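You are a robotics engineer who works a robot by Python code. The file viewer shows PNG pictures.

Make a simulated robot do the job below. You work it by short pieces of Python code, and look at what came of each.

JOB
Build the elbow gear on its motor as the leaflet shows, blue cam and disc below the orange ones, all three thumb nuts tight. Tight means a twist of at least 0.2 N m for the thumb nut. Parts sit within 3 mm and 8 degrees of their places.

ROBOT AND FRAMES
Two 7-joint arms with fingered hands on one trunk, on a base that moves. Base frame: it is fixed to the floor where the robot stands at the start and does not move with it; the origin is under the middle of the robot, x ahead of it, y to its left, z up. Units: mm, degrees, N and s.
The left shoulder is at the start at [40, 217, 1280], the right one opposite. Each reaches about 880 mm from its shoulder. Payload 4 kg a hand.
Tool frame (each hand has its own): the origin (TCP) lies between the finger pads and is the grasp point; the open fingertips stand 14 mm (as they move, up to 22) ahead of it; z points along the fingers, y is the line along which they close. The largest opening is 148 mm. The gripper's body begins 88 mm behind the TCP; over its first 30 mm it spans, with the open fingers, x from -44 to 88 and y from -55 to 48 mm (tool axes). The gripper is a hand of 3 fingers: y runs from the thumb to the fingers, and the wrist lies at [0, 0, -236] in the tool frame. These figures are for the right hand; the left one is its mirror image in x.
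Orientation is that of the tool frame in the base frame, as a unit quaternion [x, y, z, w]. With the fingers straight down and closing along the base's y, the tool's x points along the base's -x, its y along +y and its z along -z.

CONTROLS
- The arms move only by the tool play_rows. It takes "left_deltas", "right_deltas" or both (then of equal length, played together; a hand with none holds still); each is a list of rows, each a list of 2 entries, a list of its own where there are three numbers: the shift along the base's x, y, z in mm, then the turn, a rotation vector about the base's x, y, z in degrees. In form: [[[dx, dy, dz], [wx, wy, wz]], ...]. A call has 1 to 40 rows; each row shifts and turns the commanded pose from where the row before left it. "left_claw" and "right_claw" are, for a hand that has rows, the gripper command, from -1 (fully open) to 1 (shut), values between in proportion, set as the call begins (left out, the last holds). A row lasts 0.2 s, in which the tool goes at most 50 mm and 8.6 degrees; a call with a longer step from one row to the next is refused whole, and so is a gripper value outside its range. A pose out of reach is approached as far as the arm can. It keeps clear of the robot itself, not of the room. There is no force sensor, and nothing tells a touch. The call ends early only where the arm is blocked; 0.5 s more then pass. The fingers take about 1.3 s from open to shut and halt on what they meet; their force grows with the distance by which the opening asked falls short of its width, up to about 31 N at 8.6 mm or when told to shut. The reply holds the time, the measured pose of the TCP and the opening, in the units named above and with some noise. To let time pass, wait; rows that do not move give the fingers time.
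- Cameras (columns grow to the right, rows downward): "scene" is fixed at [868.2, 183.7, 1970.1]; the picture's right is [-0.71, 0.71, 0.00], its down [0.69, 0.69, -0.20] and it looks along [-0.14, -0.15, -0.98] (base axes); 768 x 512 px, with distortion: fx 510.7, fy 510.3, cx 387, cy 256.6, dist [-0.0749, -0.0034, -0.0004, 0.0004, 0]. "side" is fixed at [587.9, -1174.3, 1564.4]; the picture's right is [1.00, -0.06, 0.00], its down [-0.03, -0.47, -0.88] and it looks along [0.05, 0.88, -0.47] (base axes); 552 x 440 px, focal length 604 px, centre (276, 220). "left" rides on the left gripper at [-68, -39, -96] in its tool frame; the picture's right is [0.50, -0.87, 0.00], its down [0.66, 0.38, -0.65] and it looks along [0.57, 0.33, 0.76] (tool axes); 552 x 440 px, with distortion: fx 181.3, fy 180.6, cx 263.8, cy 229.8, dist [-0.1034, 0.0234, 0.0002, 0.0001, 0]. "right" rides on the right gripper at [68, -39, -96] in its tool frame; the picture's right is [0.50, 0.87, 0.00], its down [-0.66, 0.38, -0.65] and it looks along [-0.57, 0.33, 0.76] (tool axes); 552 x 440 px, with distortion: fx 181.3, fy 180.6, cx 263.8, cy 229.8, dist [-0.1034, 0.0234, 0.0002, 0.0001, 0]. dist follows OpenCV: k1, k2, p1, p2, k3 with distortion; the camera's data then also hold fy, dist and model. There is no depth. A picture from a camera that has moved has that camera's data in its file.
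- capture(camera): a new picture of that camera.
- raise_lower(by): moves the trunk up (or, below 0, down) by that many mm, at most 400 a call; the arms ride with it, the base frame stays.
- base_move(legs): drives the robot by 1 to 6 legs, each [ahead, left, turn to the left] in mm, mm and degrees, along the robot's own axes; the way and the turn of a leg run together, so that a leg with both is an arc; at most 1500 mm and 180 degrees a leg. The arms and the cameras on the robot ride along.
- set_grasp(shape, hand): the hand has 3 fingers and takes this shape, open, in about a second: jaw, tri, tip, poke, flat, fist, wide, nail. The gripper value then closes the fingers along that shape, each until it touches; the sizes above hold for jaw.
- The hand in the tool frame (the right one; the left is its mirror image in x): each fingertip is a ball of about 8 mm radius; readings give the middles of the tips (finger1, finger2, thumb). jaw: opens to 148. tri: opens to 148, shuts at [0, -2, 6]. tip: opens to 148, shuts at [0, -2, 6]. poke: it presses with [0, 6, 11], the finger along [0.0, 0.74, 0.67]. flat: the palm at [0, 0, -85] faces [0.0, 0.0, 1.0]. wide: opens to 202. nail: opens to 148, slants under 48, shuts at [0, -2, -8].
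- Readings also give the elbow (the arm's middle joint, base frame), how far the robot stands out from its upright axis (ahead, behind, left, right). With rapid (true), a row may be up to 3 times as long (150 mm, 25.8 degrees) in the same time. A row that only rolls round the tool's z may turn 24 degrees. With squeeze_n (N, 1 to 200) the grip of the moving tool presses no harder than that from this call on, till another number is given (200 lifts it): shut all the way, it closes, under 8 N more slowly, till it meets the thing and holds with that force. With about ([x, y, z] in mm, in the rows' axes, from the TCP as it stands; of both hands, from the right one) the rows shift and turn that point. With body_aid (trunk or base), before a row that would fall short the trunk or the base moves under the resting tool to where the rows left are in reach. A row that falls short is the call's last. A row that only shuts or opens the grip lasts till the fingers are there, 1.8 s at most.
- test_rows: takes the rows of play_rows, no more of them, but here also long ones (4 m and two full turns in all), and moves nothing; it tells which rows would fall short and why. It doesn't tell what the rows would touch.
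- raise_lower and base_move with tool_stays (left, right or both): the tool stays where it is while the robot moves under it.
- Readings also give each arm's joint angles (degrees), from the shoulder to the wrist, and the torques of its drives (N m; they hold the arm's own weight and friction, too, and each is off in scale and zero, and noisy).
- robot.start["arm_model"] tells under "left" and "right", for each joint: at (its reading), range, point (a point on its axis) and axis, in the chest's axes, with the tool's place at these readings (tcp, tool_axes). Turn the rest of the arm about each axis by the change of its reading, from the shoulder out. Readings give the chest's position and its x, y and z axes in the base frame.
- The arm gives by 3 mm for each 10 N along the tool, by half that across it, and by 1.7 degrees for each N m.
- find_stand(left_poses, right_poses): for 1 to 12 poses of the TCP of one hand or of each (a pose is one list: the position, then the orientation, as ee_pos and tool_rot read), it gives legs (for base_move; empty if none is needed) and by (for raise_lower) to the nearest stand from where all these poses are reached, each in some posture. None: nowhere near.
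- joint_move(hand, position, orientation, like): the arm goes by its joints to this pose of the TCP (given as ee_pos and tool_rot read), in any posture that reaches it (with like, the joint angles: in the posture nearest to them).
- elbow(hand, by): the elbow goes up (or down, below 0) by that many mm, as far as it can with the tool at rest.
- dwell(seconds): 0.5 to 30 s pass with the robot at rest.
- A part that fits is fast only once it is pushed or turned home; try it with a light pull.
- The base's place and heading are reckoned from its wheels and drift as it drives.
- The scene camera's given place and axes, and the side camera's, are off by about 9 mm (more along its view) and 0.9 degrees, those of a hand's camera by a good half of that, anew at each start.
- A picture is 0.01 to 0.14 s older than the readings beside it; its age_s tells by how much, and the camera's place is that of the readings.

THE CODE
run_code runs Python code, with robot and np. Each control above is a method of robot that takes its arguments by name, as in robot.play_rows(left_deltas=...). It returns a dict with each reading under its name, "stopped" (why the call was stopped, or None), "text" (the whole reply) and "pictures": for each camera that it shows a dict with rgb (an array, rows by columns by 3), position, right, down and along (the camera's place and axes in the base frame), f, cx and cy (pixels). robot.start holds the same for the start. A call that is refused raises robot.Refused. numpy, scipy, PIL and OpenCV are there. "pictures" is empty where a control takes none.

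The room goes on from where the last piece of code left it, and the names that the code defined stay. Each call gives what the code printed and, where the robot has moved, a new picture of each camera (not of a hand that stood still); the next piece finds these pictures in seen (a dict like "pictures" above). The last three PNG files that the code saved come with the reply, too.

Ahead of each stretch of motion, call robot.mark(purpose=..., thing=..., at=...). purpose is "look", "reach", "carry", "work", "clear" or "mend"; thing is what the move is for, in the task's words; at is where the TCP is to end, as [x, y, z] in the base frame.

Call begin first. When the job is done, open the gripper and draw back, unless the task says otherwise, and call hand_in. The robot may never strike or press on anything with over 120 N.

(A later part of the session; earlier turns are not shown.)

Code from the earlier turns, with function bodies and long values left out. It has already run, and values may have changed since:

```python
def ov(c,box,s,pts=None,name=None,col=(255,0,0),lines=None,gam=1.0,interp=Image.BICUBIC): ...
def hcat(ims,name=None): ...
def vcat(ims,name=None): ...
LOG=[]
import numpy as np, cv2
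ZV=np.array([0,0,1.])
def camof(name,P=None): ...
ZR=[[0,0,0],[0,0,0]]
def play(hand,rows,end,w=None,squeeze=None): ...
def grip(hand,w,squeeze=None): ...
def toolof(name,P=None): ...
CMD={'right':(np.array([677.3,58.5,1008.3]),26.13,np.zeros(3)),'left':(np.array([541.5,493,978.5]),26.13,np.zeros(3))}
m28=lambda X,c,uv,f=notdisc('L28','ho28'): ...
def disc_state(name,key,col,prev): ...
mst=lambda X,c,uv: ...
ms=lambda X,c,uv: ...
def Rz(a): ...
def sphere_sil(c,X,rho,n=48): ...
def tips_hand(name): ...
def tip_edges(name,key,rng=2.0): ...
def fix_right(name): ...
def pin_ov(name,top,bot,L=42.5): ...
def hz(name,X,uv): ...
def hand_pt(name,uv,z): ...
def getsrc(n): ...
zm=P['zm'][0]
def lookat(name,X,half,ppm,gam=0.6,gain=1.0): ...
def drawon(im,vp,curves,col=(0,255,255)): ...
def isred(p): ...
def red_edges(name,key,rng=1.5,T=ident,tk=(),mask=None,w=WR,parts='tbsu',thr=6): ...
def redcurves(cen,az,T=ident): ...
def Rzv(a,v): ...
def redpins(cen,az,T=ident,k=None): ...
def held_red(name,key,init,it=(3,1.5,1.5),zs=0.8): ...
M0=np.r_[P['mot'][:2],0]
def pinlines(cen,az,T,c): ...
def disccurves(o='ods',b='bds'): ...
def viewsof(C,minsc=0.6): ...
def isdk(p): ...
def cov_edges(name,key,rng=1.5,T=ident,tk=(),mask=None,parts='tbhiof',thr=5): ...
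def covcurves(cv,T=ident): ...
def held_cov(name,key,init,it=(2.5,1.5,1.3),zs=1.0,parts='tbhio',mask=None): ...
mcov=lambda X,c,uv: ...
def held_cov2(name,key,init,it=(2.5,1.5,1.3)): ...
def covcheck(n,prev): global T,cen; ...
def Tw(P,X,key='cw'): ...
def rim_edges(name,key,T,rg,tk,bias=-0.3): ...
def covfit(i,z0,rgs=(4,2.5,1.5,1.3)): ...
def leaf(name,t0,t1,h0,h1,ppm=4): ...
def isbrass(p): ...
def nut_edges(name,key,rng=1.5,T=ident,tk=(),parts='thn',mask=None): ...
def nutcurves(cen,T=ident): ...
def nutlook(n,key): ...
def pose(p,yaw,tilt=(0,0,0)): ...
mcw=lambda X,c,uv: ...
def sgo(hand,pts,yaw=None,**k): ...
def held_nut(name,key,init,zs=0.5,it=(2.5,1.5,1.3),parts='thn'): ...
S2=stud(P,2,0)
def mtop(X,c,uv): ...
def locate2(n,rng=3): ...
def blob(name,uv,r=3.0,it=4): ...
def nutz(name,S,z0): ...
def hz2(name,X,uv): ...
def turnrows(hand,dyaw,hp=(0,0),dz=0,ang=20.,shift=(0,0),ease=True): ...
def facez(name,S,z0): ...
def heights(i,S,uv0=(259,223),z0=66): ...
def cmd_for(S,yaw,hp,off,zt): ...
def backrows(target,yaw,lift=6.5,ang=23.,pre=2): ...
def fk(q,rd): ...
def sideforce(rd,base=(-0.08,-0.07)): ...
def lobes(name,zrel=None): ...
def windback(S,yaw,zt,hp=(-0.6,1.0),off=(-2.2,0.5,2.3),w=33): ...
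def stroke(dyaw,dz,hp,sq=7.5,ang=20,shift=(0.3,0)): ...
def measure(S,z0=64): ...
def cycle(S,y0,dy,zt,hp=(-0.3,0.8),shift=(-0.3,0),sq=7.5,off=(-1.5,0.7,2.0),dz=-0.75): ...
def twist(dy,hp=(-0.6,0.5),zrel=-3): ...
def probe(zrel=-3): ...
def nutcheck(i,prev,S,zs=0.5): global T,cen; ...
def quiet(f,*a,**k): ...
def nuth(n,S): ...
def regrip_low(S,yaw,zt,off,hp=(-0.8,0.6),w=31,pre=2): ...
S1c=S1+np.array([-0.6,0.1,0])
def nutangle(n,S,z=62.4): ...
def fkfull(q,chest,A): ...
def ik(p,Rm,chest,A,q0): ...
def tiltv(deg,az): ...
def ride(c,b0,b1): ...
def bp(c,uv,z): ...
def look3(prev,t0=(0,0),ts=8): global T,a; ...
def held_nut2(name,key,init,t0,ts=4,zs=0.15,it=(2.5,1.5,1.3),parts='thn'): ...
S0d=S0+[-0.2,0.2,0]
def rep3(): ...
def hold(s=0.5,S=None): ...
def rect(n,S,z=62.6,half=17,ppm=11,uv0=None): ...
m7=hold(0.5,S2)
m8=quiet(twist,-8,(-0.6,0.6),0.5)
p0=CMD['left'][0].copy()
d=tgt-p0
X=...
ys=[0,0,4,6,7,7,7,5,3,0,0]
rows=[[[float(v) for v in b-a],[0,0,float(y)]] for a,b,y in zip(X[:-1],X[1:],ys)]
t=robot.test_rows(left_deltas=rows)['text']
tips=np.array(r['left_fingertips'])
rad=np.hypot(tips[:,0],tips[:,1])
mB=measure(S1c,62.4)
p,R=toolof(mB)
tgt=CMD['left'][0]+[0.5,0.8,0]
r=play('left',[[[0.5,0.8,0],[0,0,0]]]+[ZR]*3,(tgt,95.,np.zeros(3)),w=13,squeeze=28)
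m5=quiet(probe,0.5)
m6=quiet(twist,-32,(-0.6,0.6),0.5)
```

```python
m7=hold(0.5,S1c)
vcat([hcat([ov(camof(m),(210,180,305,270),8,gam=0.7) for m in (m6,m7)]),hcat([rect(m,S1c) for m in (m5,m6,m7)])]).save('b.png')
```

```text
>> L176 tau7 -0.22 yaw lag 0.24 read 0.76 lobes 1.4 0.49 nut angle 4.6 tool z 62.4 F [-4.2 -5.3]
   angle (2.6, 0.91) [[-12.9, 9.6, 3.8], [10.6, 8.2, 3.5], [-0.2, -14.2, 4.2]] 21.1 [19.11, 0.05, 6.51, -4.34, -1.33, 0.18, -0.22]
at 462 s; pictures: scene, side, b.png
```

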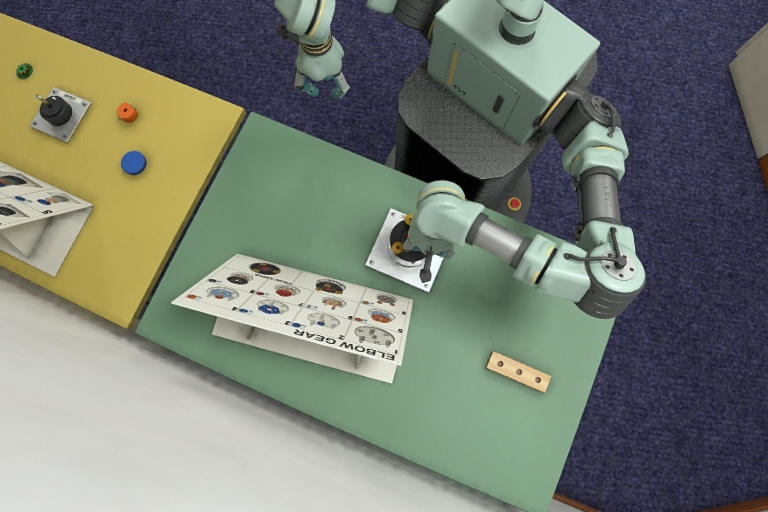

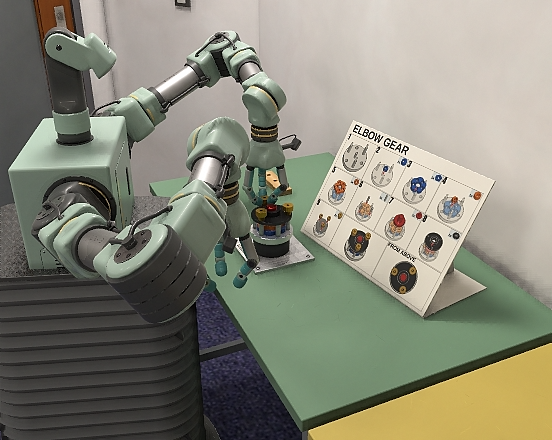

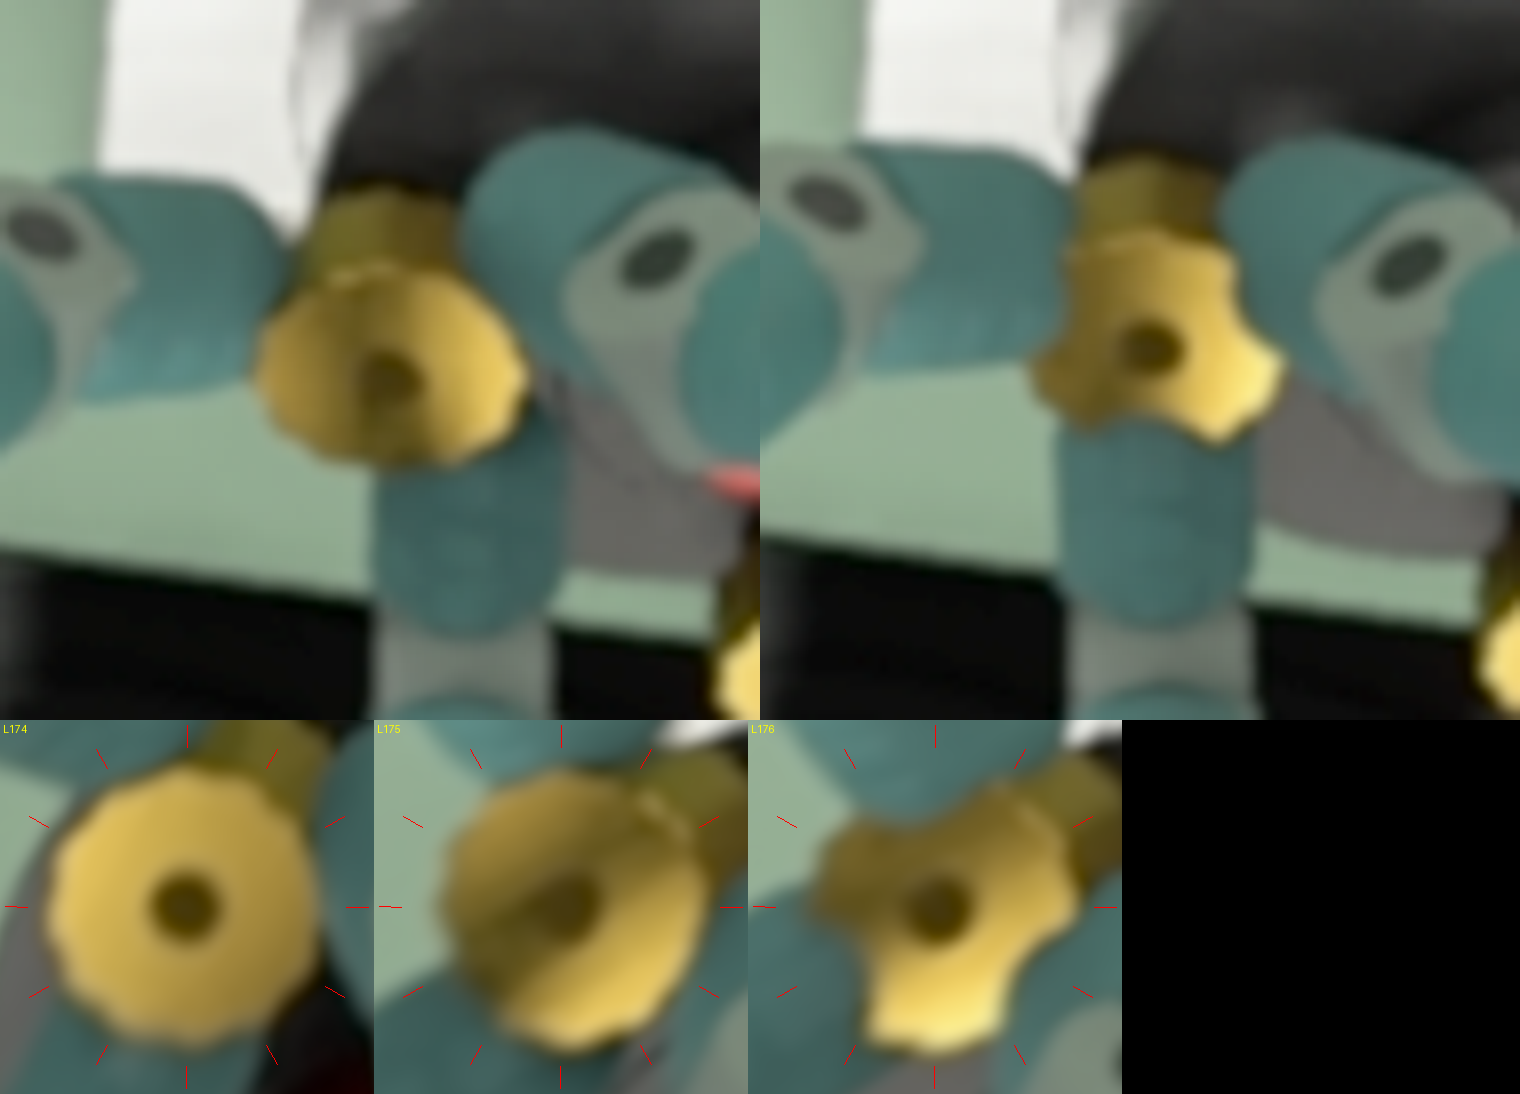

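```python
p0=CMD['left'][0].copy()
tgt=cmd_for(S0d+[0.3,0.4,0],95,(-0.6,0.8),(4.5,-1.7,3.9),62.2)
robot.mark(purpose='reach',thing='thumb nut',at=[float(v) for v in tgt])
d=tgt-p0
X=[np.zeros(3),np.array([0,0,1.5]),np.array([0,0,5.]),np.array([0,0,12.]),np.r_[d[:2]*0.06,20],np.r_[d[:2]*0.3,25],np.r_[d[:2]*0.66,25],np.r_[d[:2]*0.92,22],np.r_[d[:2],15],np.r_[d[:2],8],np.r_[d[:2],3],d]
ys=[0,0,4,5,6,6,6,3,2,0,0]
rows=[[[float(v) for v in b-a],[0,0,float(y)]] for a,b,y in zip(X[:-1],X[1:],ys)]
print(sum(ys)+CMD['left'][1],d)
t=robot.test_rows(left_deltas=rows)['text']; assert 'every row' in t,t
r=play('left',rows,(tgt,95.,np.zeros(3)),w=34)
mC=measure(S0d,62.4); p,R=toolof(mC)
print('tool',(p-S0d-zm*ZV).round(2),'nut in hand',Rzv(-95,(S0d+[0.4,0.6,0]-p)[:2]).round(2),'angles A,B,3',nutangle(mC,S2),nutangle(mC,S1c),nutangle(mC,S0d))
vcat([hcat([ov(camof(mC),(140,150,320,330),5,gam=0.7),lookat('D'+mC[1:],np.r_[M0[:2],zm+52],75,6,0.6)[0]]),hcat([rect(mC,S) for S in (S2,S1c,S0d)])]).save('b.png')
```

```text
95.0 [ 50.98 -40.53  -0.2 ]
stopped None t 464.7 base [236.8, -61.8, 3.5] chest [245.0, -62.5, 1070.2]
left [686.5  45.2 943.4] yaw,ty,tx [95.35  0.18  0.48] open 33.9 elbow [573.5, 298.2, 1214.4]
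   q [115.5, 24.6, -104.3, 105.4, -98.5, 98.1, 48.3] tau [18.8, 0.25, 6.32, -2.86, -0.09, -0.07, -0.1] tips [[-20.6, 12.2, 6.0], [21.1, 12.0, 5.9], [0.0, -25.1, 6.4]]
   rows 11 cmd [681.81  49.11 939.87] 95.0 meas-cmd [ 4.69 -3.91  3.53]
L177 tool from camera [685.15  42.7  944.62] [95.03  0.11  0.53] (reckoned)-cmd [ 4.29 -3.47  4.74]
L177 tool [685.2   43.25 943.86] [94.96  0.15  0.44] -cmd [ 4.35 -2.92  3.99] sd [0.14 0.11 0.1 ]
177 px [259.23 225.17] hand cam 63.48 [0.12 0.  ] side face 62.74 side hole (np.float64(62.0), array([ 0.01, -0.  ])) tool 62.29 cmd 58.3 read 61.83
tool [ 0.89 -0.16 62.29] nut in hand [0.8  0.42 0.  ] angles A,B,3 (-10.0, 2.77) (-1.0, 0.73) (3.8, 1.69)
at 465 s; pictures: scene, left, side, b.png
```

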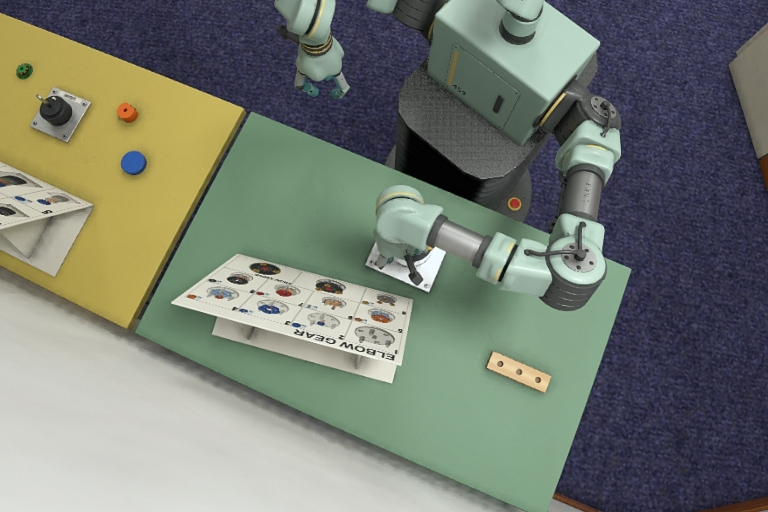

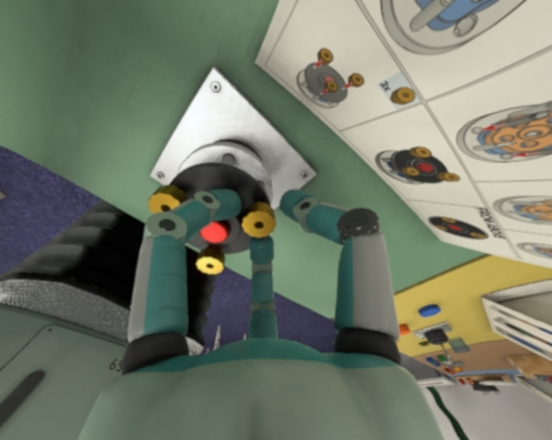

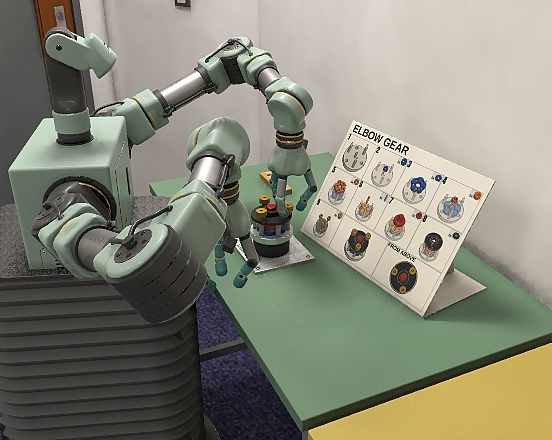

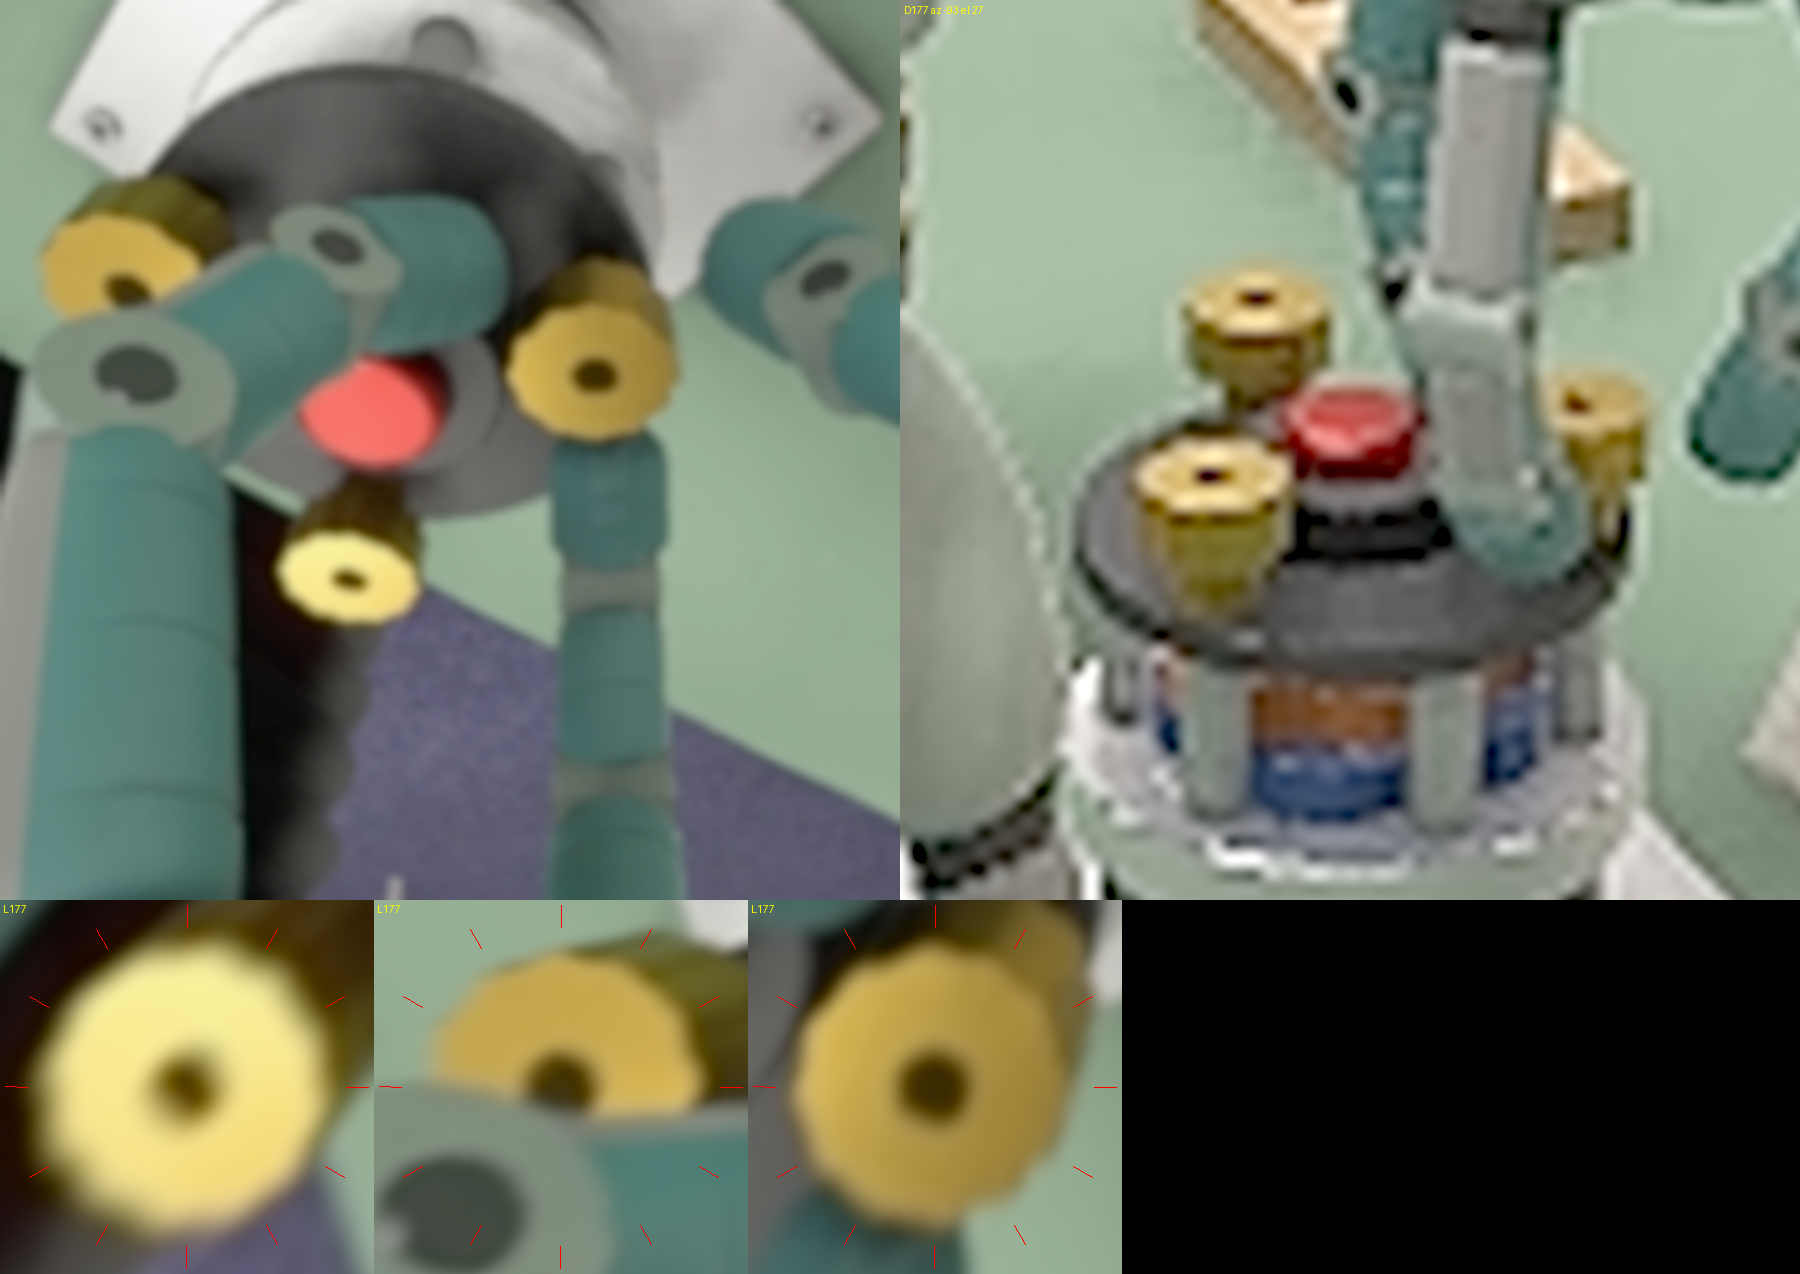

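```python
tgt=CMD['left'][0]+[-0.4,1.4,0]
robot.mark(purpose='work',thing='thumb nut',at=[float(v) for v in tgt])
r=play('left',[[[-0.4,1.4,0],[0,0,0]]]+[ZR]*3,(tgt,95.,np.zeros(3)),w=13,squeeze=28)
m5=quiet(probe,0.5); print('closed: angle',nutangle(m5,S0d))
m6=quiet(twist,-33,(-0.6,0.6),0.5); print('angle',nutangle(m6,S0d),LOG[-1]['left_fingertips'],LOG[-1]['left_opening'],LOG[-1]['left_joint torques'])
vcat([hcat([ov(camof(m),(210,180,305,270),8,gam=0.7) for m in (m5,m6)]),hcat([rect(m,S0d) for m in (mC,m5,m6,'L161')])]).save('b.png')
```

```text
stopped None t 465.9 base [236.8, -61.8, 3.5] chest [245.2, -62.5, 1070.2]
left [684.9  48.4 942. ] yaw,ty,tx [95.35  0.18  0.48] open 20.1 elbow [571.3, 302.1, 1210.2]
   q [115.4, 24.9, -104.4, 105.6, -98.6, 98.0, 48.2] tau [19.69, -0.56, 6.79, -3.4, -0.1, 0.02, -0.11] tips [[-14.4, 6.8, 5.7], [16.5, 8.6, 6.1], [0.0, -15.2, 5.5]]
   rows 4 cmd [681.41  50.51 939.87] 95.0 meas-cmd [ 3.49 -2.11  2.13]
>> L178 tau7 -0.11 yaw lag 0.01 read 0.35 lobes -1.4 2.04 nut angle 3.6 tool z 61.2 F [ 0.1 -0.5]
closed: angle (3.7, 2.2)
>> L179 tau7 -0.34 yaw lag 0.48 read 0.83 lobes 1.2 1.8 nut angle 3.7 tool z 61.3 F [ 3.5 -0.6]
angle (3.5, 1.91) [[-11.2, 12.7, 5.3], [17.6, 4.0, 5.6], [0.0, -14.4, 5.3]] 20.3 [19.2, 0.23, 6.55, -1.82, 0.67, 0.55, -0.34]
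at 468 s; pictures: scene, left, side, b.png
```

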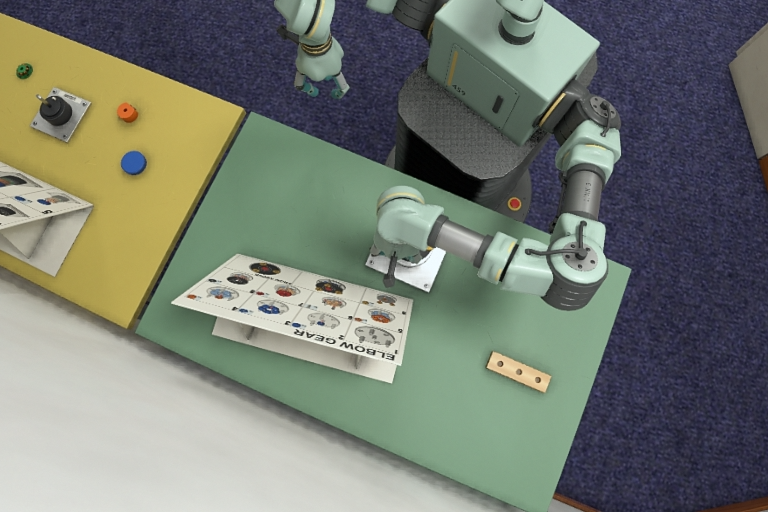

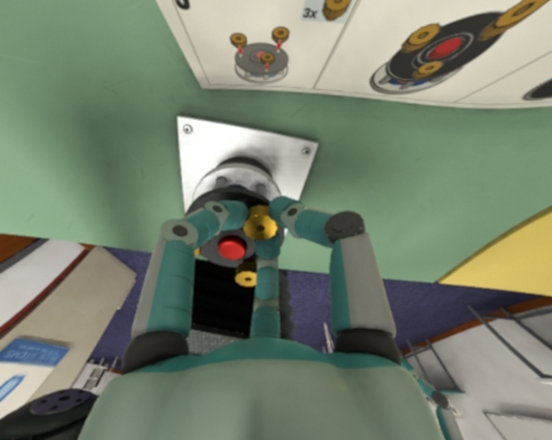

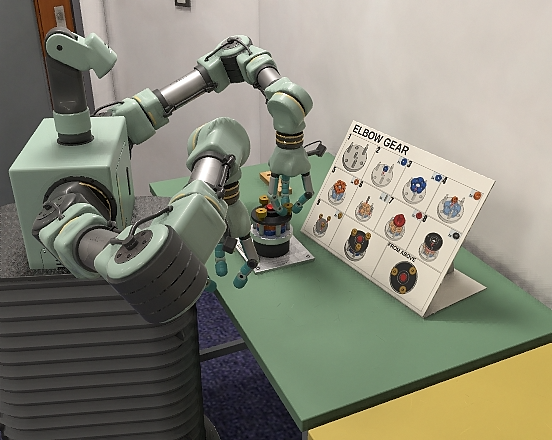

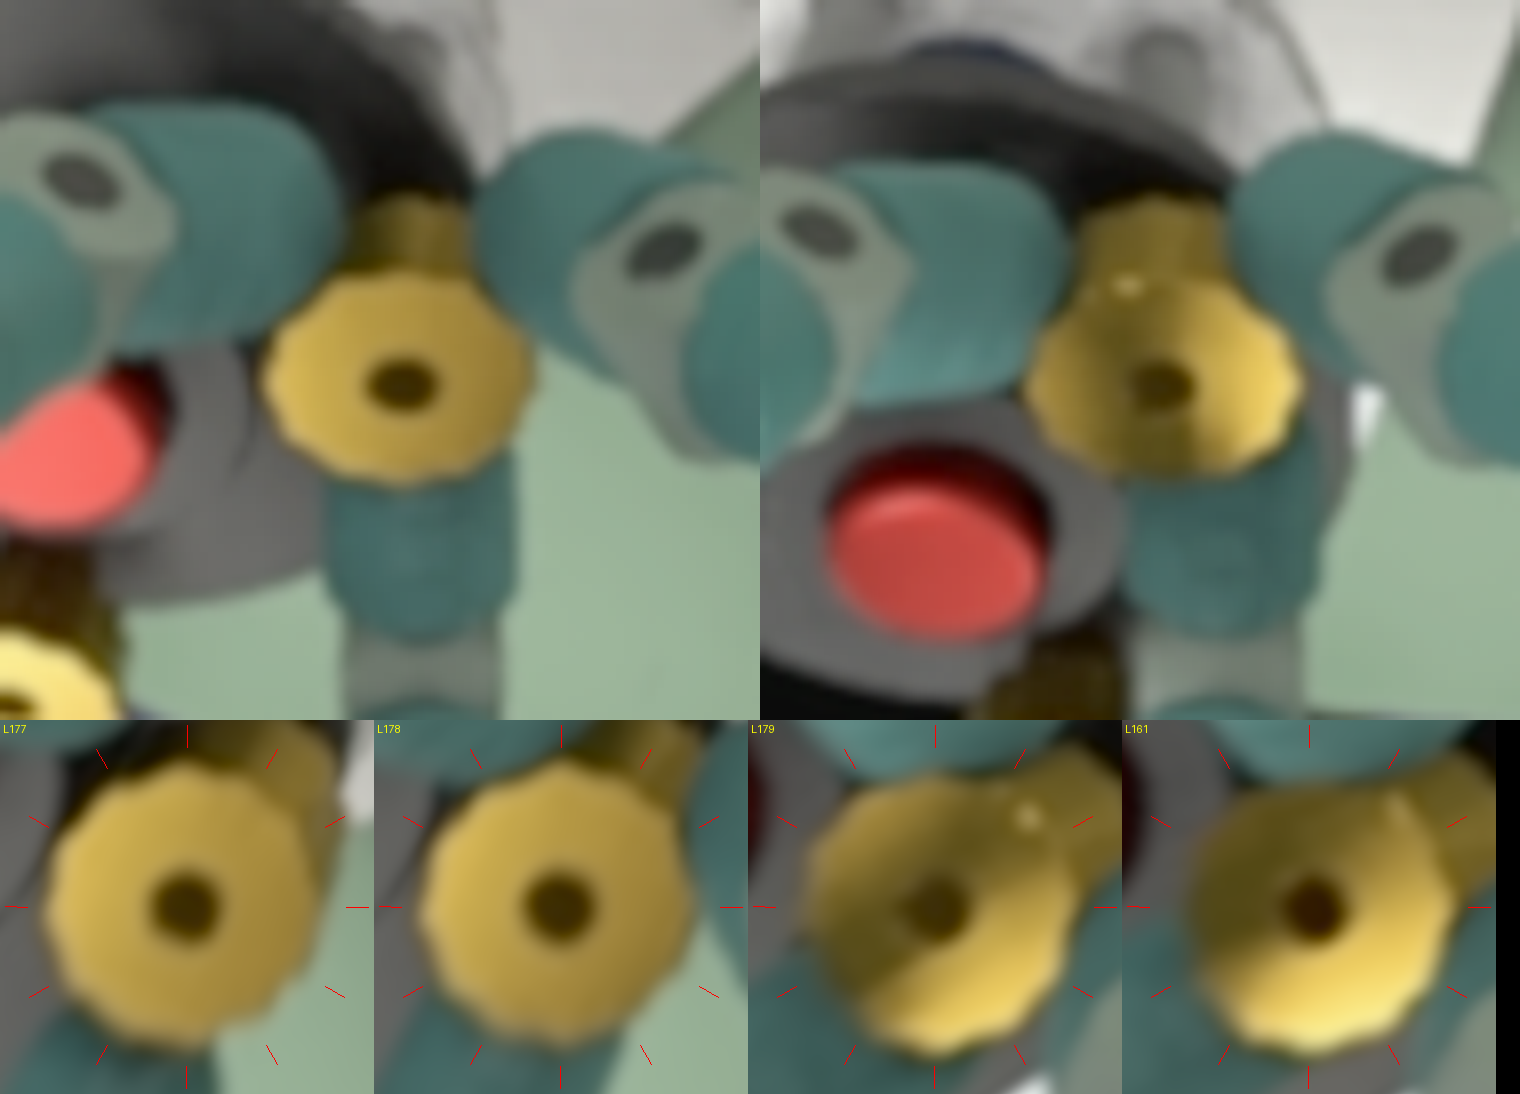

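```python
cw=[];ccw=[];cwn=[]
for a_,b_ in zip(LOG[:-1],LOG[1:]):
    if 'left_joint angles' not in a_ or 'left_joint angles' not in b_: continue
    dq=b_['left_joint angles'][6]-a_['left_joint angles'][6]; tau=b_['left_joint torques'][6]
    p=np.array(b_['left_ee_pos']); onnut=b_['left_opening']<26 and abs(p[2]-zm-66)<8 and np.linalg.norm(p[:2]-M0[:2])<50 and b_['clock']>190
    if dq<-8: (cwn if onnut else cw).append((b_['clock'],round(dq),b_['left_opening'],tau))
    if dq>8: ccw.append((b_['clock'],round(dq),b_['left_opening'],tau))
for nm,l in (('cw free',cw),('ccw',ccw),('cw on nut',cwn)):
    t=np.array([x[3] for x in l]); print(nm,len(l),t.mean().round(3),t.std().round(3)); print('   ',l)
for m in ('L152','L157','L158','L177','L178','L179','L154','L161'): print(m,'A',nutangle(m,S2))
```

```text
cw free 8 -0.122 0.078
    [(71.5, -15, 148.1, -0.14), (93.5, -58, 22.1, -0.05), (150.4, -127, 37.2, -0.06), (157.7, -39, 19.2, -0.13), (167.1, -12, 55.6, -0.06), (188.2, -13, 40.0, -0.11), (330.2, -278, 17.6, -0.31), (371.5, -28, 21.0, -0.12)]
ccw 38 -0.089 0.035
    [(74.3, 16, 81.4, -0.13), (82.2, 84, 57.3, -0.13), (121.5, 106, 7.2, -0.12), (140.8, 123, 6.5, -0.09), (186.2, 55, 40.0, -0.03), (189.8, 25, 40.0, -0.13), (197.4, 96, 21.2, -0.12), (210.0, 257, 32.1, -0.14), (219.7, 268, 32.1, -0.13), (229.5, 269, 31.7, -0.14), (239.0, 270, 31.3, -0.09), (248.6, 272, 32.7, -0.14), (255.9, 38, 30.9, -0.04), (267.6, 105, 39.3, -0.04), (275.2, 152, 20.6, -0.07), (285.9, 276, 32.4, -0.08), (295.9, 277, 32.4, -0.06), (305.8, 277, 32.8, -0.09), (315.4, 278, 33.6, -0.05), (325.1, 278, 34.1, -0.1), (332.9, 38, 31.6, -0.06), (344.5, 39, 32.5, -0.05), (357.4, 77, 39.9, -0.12), (363.0, 65, 40.1, -0.05), (370.3, 139, 21.0, -0.13), (377.1, 39, 33.2, -0.07), (386.4, 271, 32.7, -0.07), (395.9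, 271, 32.6, -0.08), (405.4, 272, 33.4, -0.05), (415.4, 272, 34.6, -0.13), (424.8, 272, 32.2, -0.07), (430.5, 17, 29.5, -0.06), (435.3, 33, 29.2, -0.14), (442.1, 47, 33.7, -0.05), (447.3, 39, 28.1, -0.04), (456.0, 20, 35.0, -0.12), (457.1, 9, 32.2, -0.06), (464.7, 26, 33.9, -0.1)]
cw on nut 32 -0.192 0.087
    [(201.3, -56, 21.6, -0.15), (202.8, -57, 21.6, -0.17), (205.1, -125, 21.5, -0.15), (214.9, -267, 20.1, -0.16), (224.8, -268, 19.2, -0.14), (234.4, -269, 18.9, -0.15), (243.8, -271, 18.8, -0.15), (253.5, -271, 21.5, -0.24), (258.4, -17, 21.7, -0.22), (259.7, -18, 21.3, -0.41), (280.5, -275, 18.7, -0.14), (291.0, -276, 19.5, -0.13), (301.1, -277, 19.9, -0.13), (310.7, -277, 19.9, -0.17), (320.4, -277, 21.3, -0.15), (337.6, -35, 20.2, -0.25), (340.6, -12, 5.0, -0.11), (347.8, -30, 20.7, -0.19), (374.1, -20, 21.3, -0.16), (381.8, -271, 21.5, -0.07), (391.2, -271, 20.1, -0.15), (400.7, -271, 20.6, -0.15), (410.8, -272, 22.4, -0.05), (420.1, -272, 21.9, -0.15), (428.3, -139, 19.2, -0.24), (433.2, -29, 21.9, -0.26), (438.2, -35, 20.8, -0.32), (445.0, -35, 19.9, -0.29), (452.3, -31, 24.5, -0.35), (453.9, -8, 13.3, -0.07), (461.0, -31, 21.9, -0.33), (467.7, -32, 20.3, -0.34)]
L152 A (-10.9, 3.19)
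L157 A (-8.0, 2.84)
L158 A (-8.3, 3.01)
L177 A (-10.0, 2.77)
L178 A (-9.8, 3.28)
L179 A (-10.3, 1.63)
L154 A (-12.3, 1.48)
L161 A (10.5, 0.6)
at 468 s; pictures: none, as the robot has not moved
```

```python
m7=hold(0.5,S0d)
vcat([hcat([ov(camof(m),(210,180,305,270),8,gam=0.7) for m in (m6,m7)]),hcat([rect(m,S0d) for m in (m5,m6,m7)])]).save('b.png')
```

```text
>> L180 tau7 -0.41 yaw lag 0.66 read 1.09 lobes 0.1 1.78 nut angle 2.8 tool z 61.4 F [ 2.  -1.2]
   angle (2.6, 2.02) [[-11.5, 12.0, 5.3], [17.2, 6.8, 5.1], [0.0, -16.2, 5.0]] 19.7 [18.95, 0.3, 6.44, -2.15, 0.29, 0.41, -0.41]
at 468 s; pictures: scene, side, b.png
```

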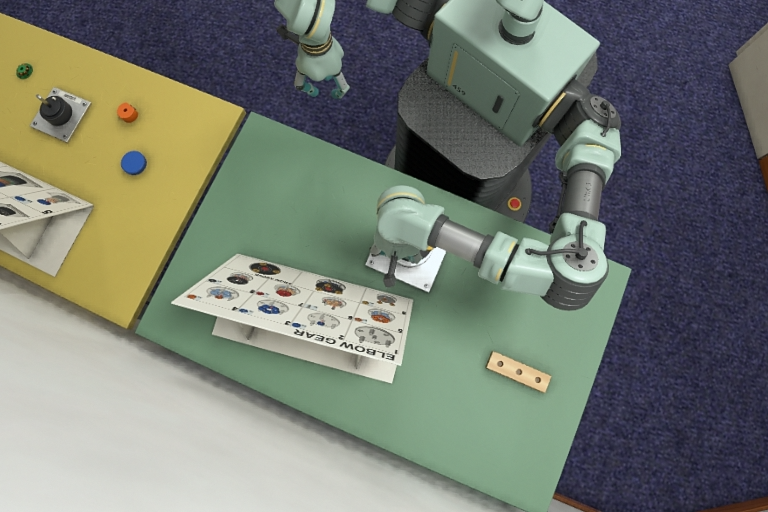

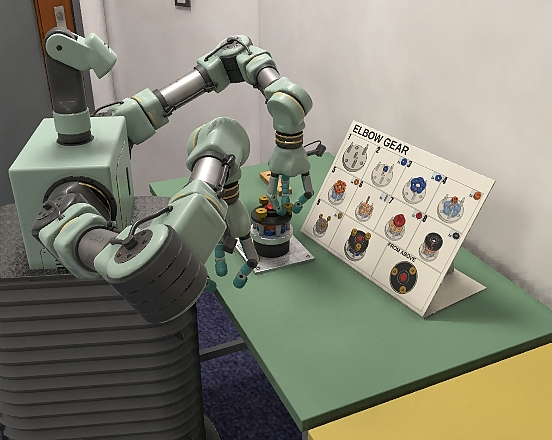

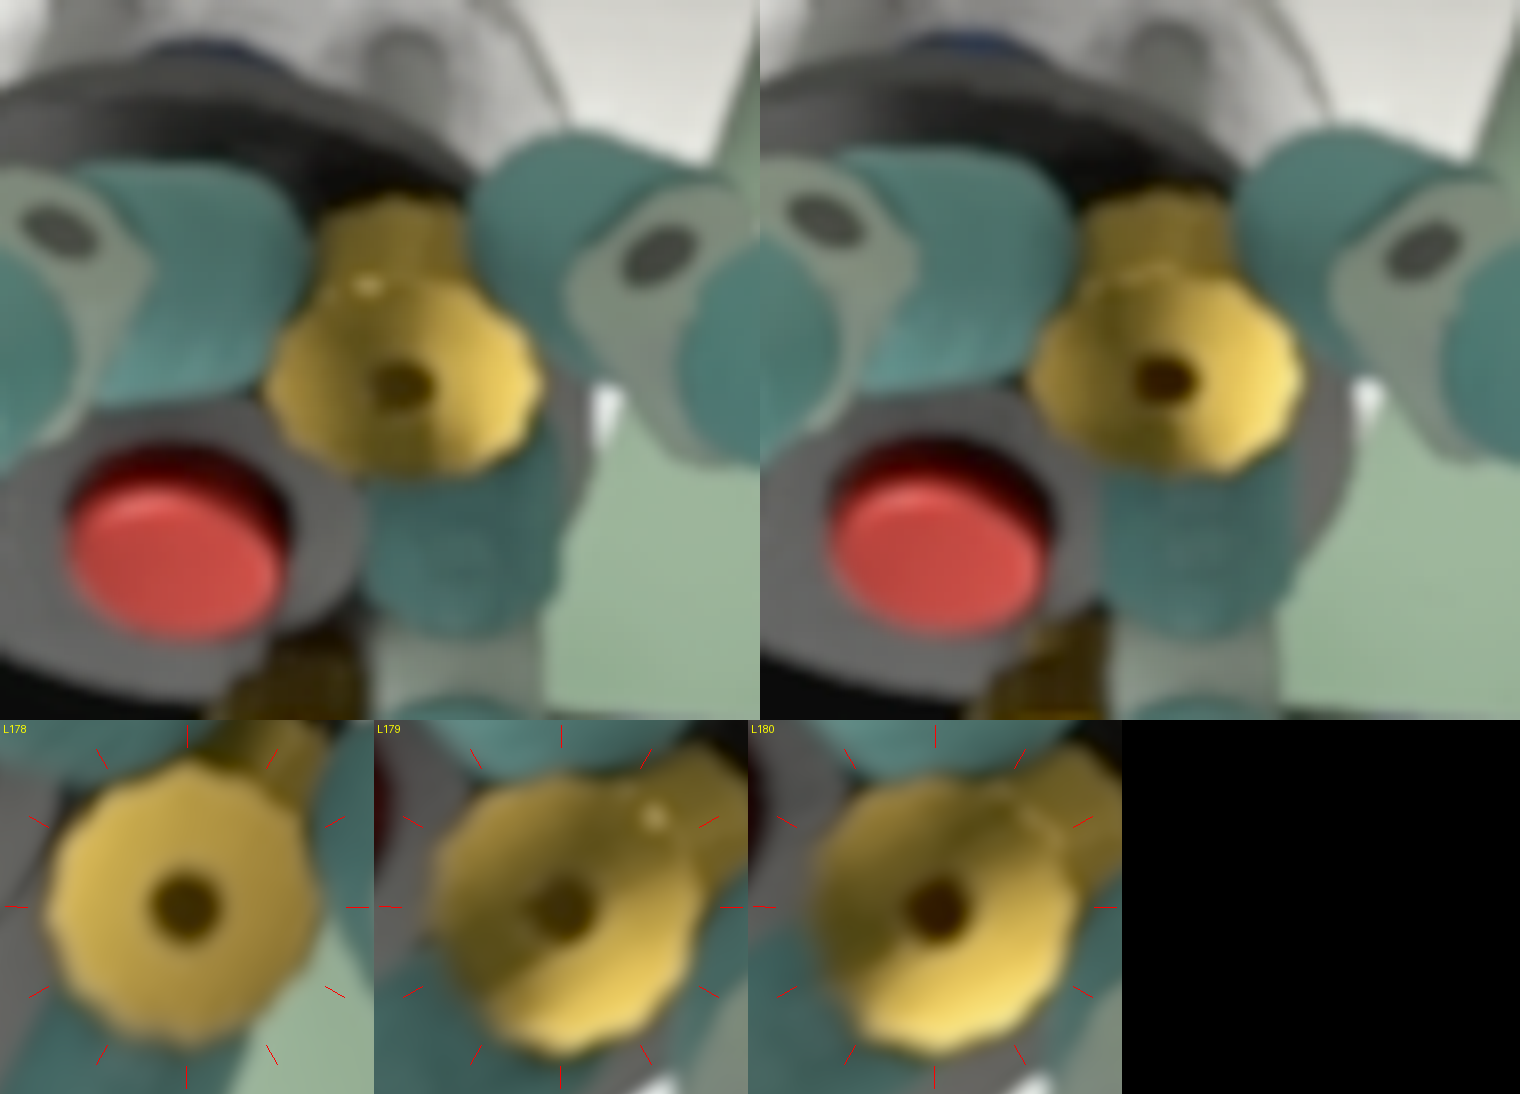

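```python
def hop(S,yaw,off,w=34,zt=62.2):
    p0,y0,_=CMD['left']; tgt=cmd_for(S,yaw,(-0.6,0.8),off,zt); d=tgt-p0; D=yaw-y0
    R_=lambda f,z,a:[[float(d[0]*f),float(d[1]*f),float(z)],[0.,0.,float(a)]]
    sg=np.sign(D)
    if sg>0: head=[R_(0,0,7),R_(0,0,7),R_(0,4,5),R_(0,9,8)]
    else: head=[R_(0,0,6),R_(0,1,4),R_(0,5,0),R_(0,7,-4)]
    mid=[R_(f,z,8*sg) for f,z in ((.08,8),(.24,4),(.36,0),(.25,-3),(.07,-4))]
    tail=[R_(0,-6,8*sg),R_(0,-5,(8 if sg>0 else -4)),R_(0,-4,(4 if sg>0 else 0)),R_(0,-3+d[2],0)]
    rem=D-sum(r[1][2] for r in head+mid+tail); n=int(np.ceil(abs(rem)/23))
    rows=head+mid+[R_(0,0,rem/n)]*n+tail
    t=robot.test_rows(left_deltas=rows)['text']; assert 'every row' in t,t
    robot.mark(purpose='reach',thing='thumb nut',at=[float(v) for v in tgt])
    return play('left',rows,(tgt,float(yaw),np.zeros(3)),w=w)
r=hop(S1c+[0.2,0.1,0],214,(4.0,-2.3,3.8))
mB=measure(S1c,62.4); p,R=toolof(mB)
print('tool',(p-S1c-zm*ZV).round(2),'nut in hand',Rzv(-214,(S1c-p)[:2]).round(2),'angles A,B,3',nutangle(mB,S2),nutangle(mB,S1c),nutangle(mB,S0d))
vcat([hcat([ov(camof(mB),(140,150,320,330),5,gam=0.7),lookat('D'+mB[1:],np.r_[M0[:2],zm+52],75,6,0.6)[0]]),hcat([rect(mB,S) for S in (S2,S1c,S0d)])]).save('b.png')
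```

```text
stopped None t 471.9 base [236.8, -61.8, 3.5] chest [244.2, -63.5, 1069.6]
left [631.2  85.9 942.9] yaw,ty,tx [-145.56    0.4    -0.25] open 35.4 elbow [548.2, 356.9, 1192.9]
   q [113.6, 34.5, -98.3, 119.3, -102.3, 102.9, 171.5] tau [16.76, -1.37, 6.39, -2.68, -0.09, -0.11, -0.07] tips [[-22.5, 13.0, 5.7], [21.6, 12.0, 5.8], [-0.4, -24.7, 6.4]]
   rows 16 cmd [628.77  89.9  939.97] 214.0 meas-cmd [ 2.43 -4.    2.93]
L181 tool from camera [631.29  84.41 944.91] [-145.81    0.5    -0.12] (reckoned)-cmd [ 3.27 -2.81  4.93]
L181 tool [631.53  84.   943.  ] [-145.72    0.28   -0.24] -cmd [ 3.51 -3.22  3.02] sd [0.14 0.11 0.1 ]
181 px [260.85 226.17] hand cam 62.56 [-0.04  0.01] side face 62.88 side hole (np.float64(63.14), array([ 0.24, -0.  ])) tool 61.42 cmd 58.4 read 61.33
tool [-1.23 -0.48 61.42] nut in hand [-1.29  0.29  0.  ] angles A,B,3 (-14.3, 0.92) (8.2, 0.84) (-0.3, 0.54)
at 472 s; pictures: scene, left, side, b.png
```

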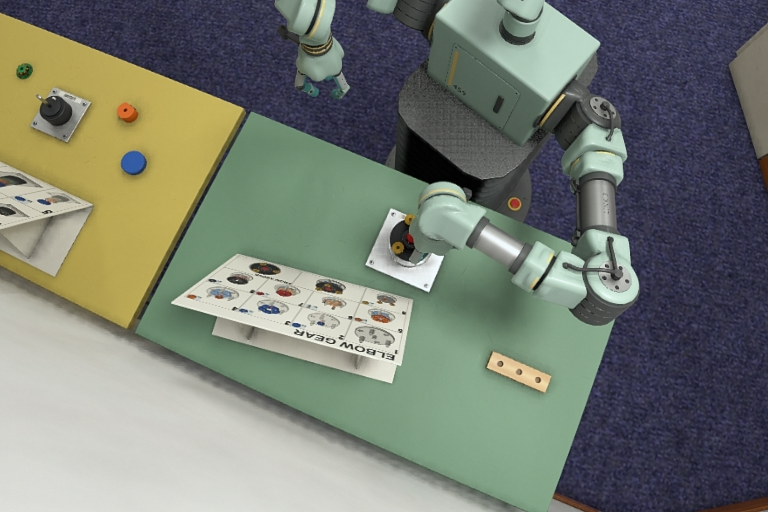

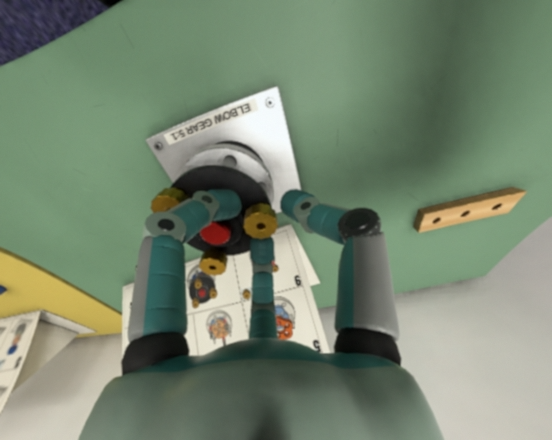

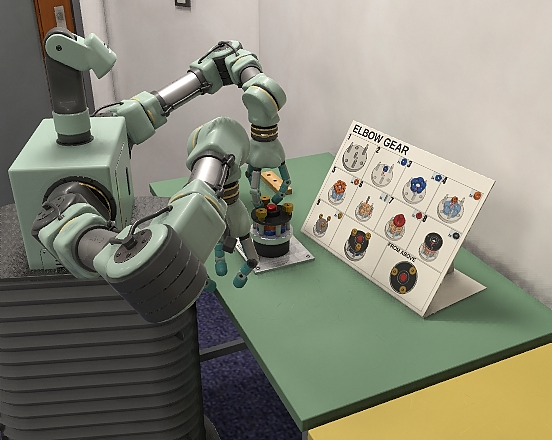

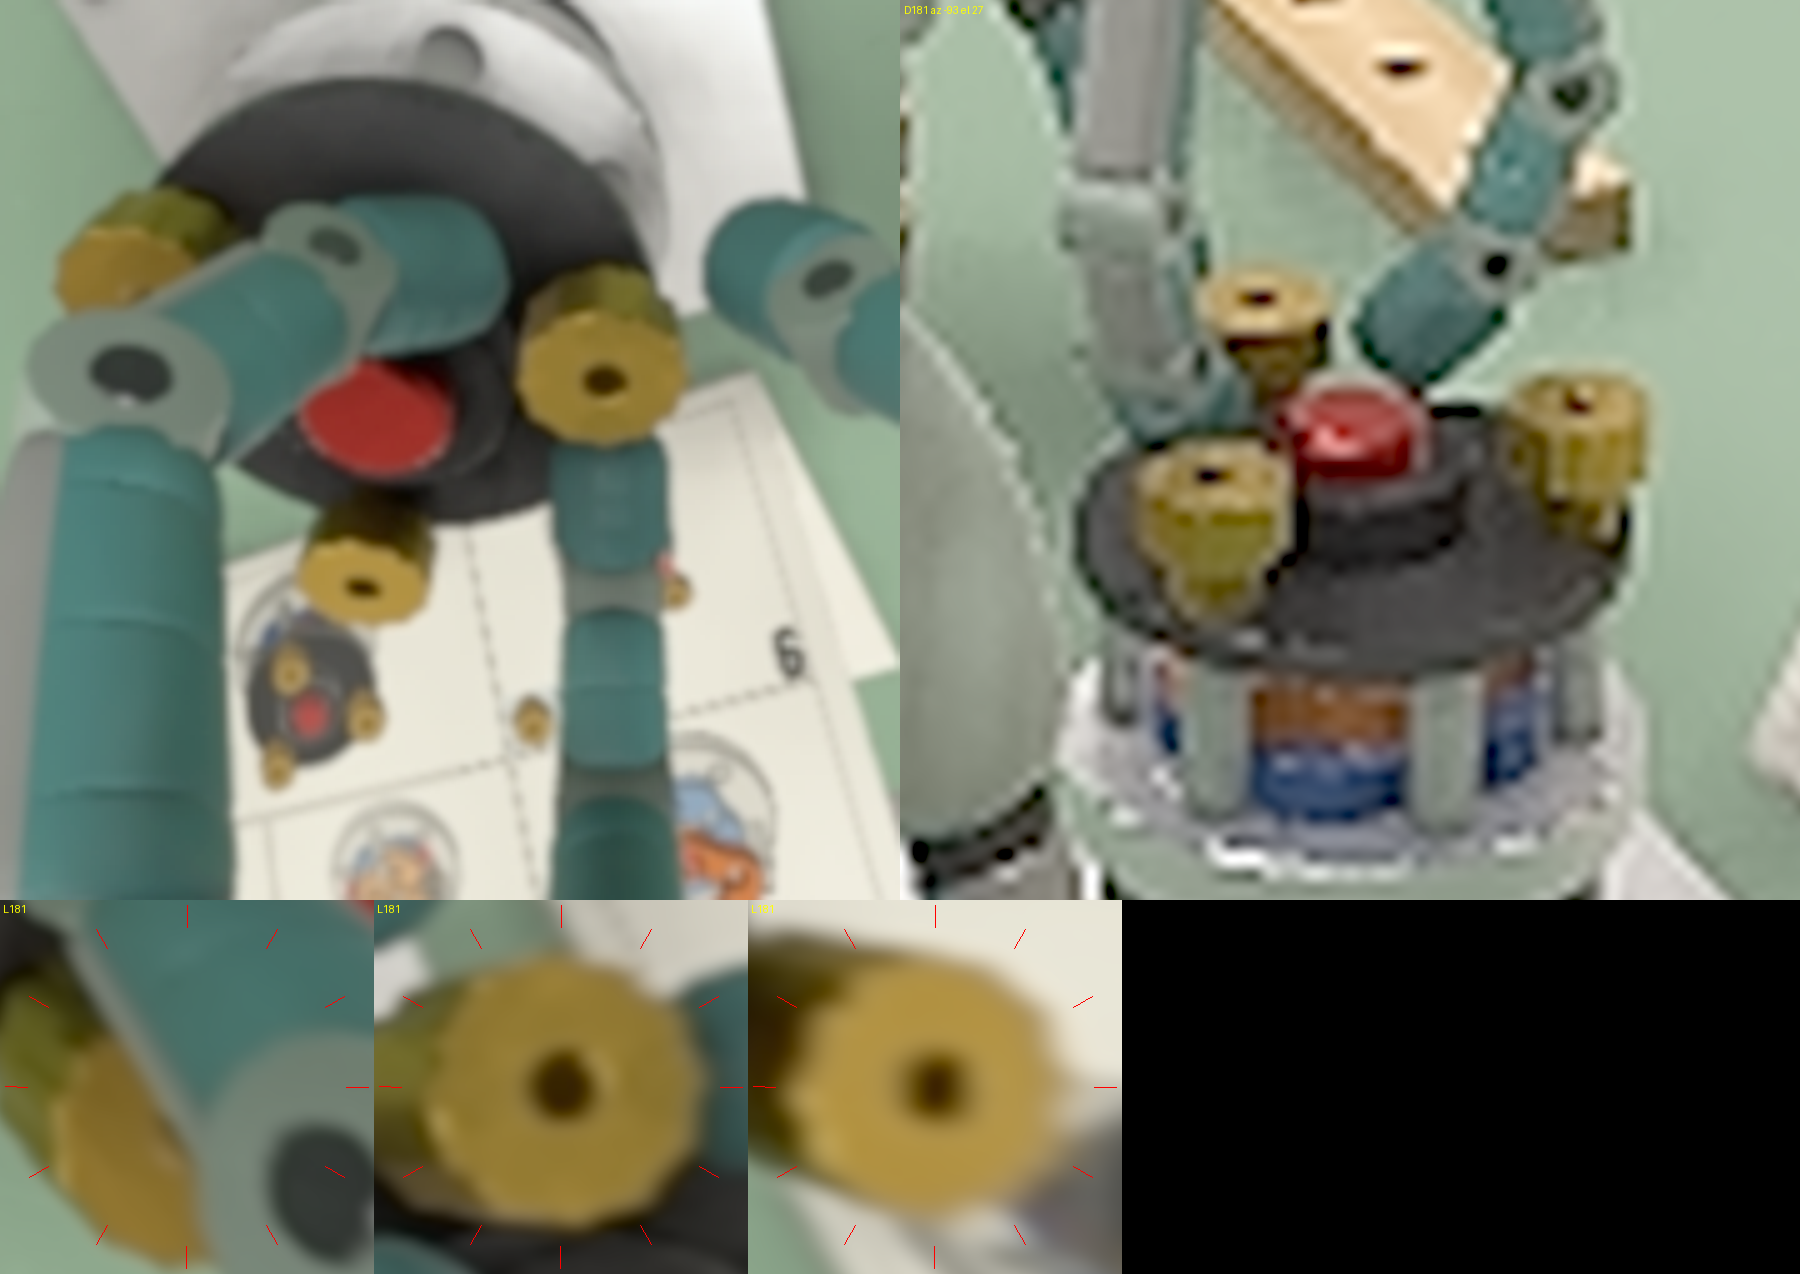

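```python
robot.mark(purpose='work',thing='thumb nut',at=[float(v) for v in CMD['left'][0]])
r=grip('left',13,28)
m5=quiet(probe,0.5); print('closed: angle',nutangle(m5,S1c))
m6=quiet(twist,-33,(-0.6,0.6),0.5); print('angle',nutangle(m6,S1c),LOG[-1]['left_fingertips'],LOG[-1]['left_opening'],LOG[-1]['left_joint torques'])
vcat([hcat([ov(camof(m),(210,180,305,270),8,gam=0.7) for m in (m5,m6)]),hcat([rect(m,S1c) for m in (mB,m5,m6)])]).save('b.png')
```

```text
stopped None t 473.2 base [236.8, -61.8, 3.5] chest [244.4, -63.6, 1069.6]
left [632.4  86.8 942.7] yaw,ty,tx [-145.56    0.44   -0.14] open 23.0 elbow [548.7, 354.1, 1193.3]
   q [113.5, 34.5, -98.4, 119.3, -102.4, 102.8, 171.5] tau [17.66, -1.27, 6.87, -2.98, -0.09, -0.06, -0.12] tips [[-13.6, 9.6, 3.3], [16.1, 7.3, 5.7], [0.4, -16.4, 4.6]]
   rows 1 cmd [628.77  89.9  939.97] 214.0 meas-cmd [ 3.63 -3.1   2.73]
>> L182 tau7 -0.12 yaw lag 0.27 read 0.44 lobes 3.3 1.26 nut angle 7.6 tool z 60.7 F [-0.  -0.1]
closed: angle (7.5, 1.35)
>> L183 tau7 -0.48 yaw lag 0.82 read 1.18 lobes -2.3 1.03 nut angle -0.5 tool z 60.9 F [2.1 0.9]
angle (-0.5, 1.06) [[-13.7, 9.4, 3.9], [14.6, 9.4, 4.8], [0.4, -16.4, 4.6]] 22.3 [17.77, -2.21, 6.91, -2.55, 0.46, 0.09, -0.48]
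at 476 s; pictures: scene, left, side, b.png
```

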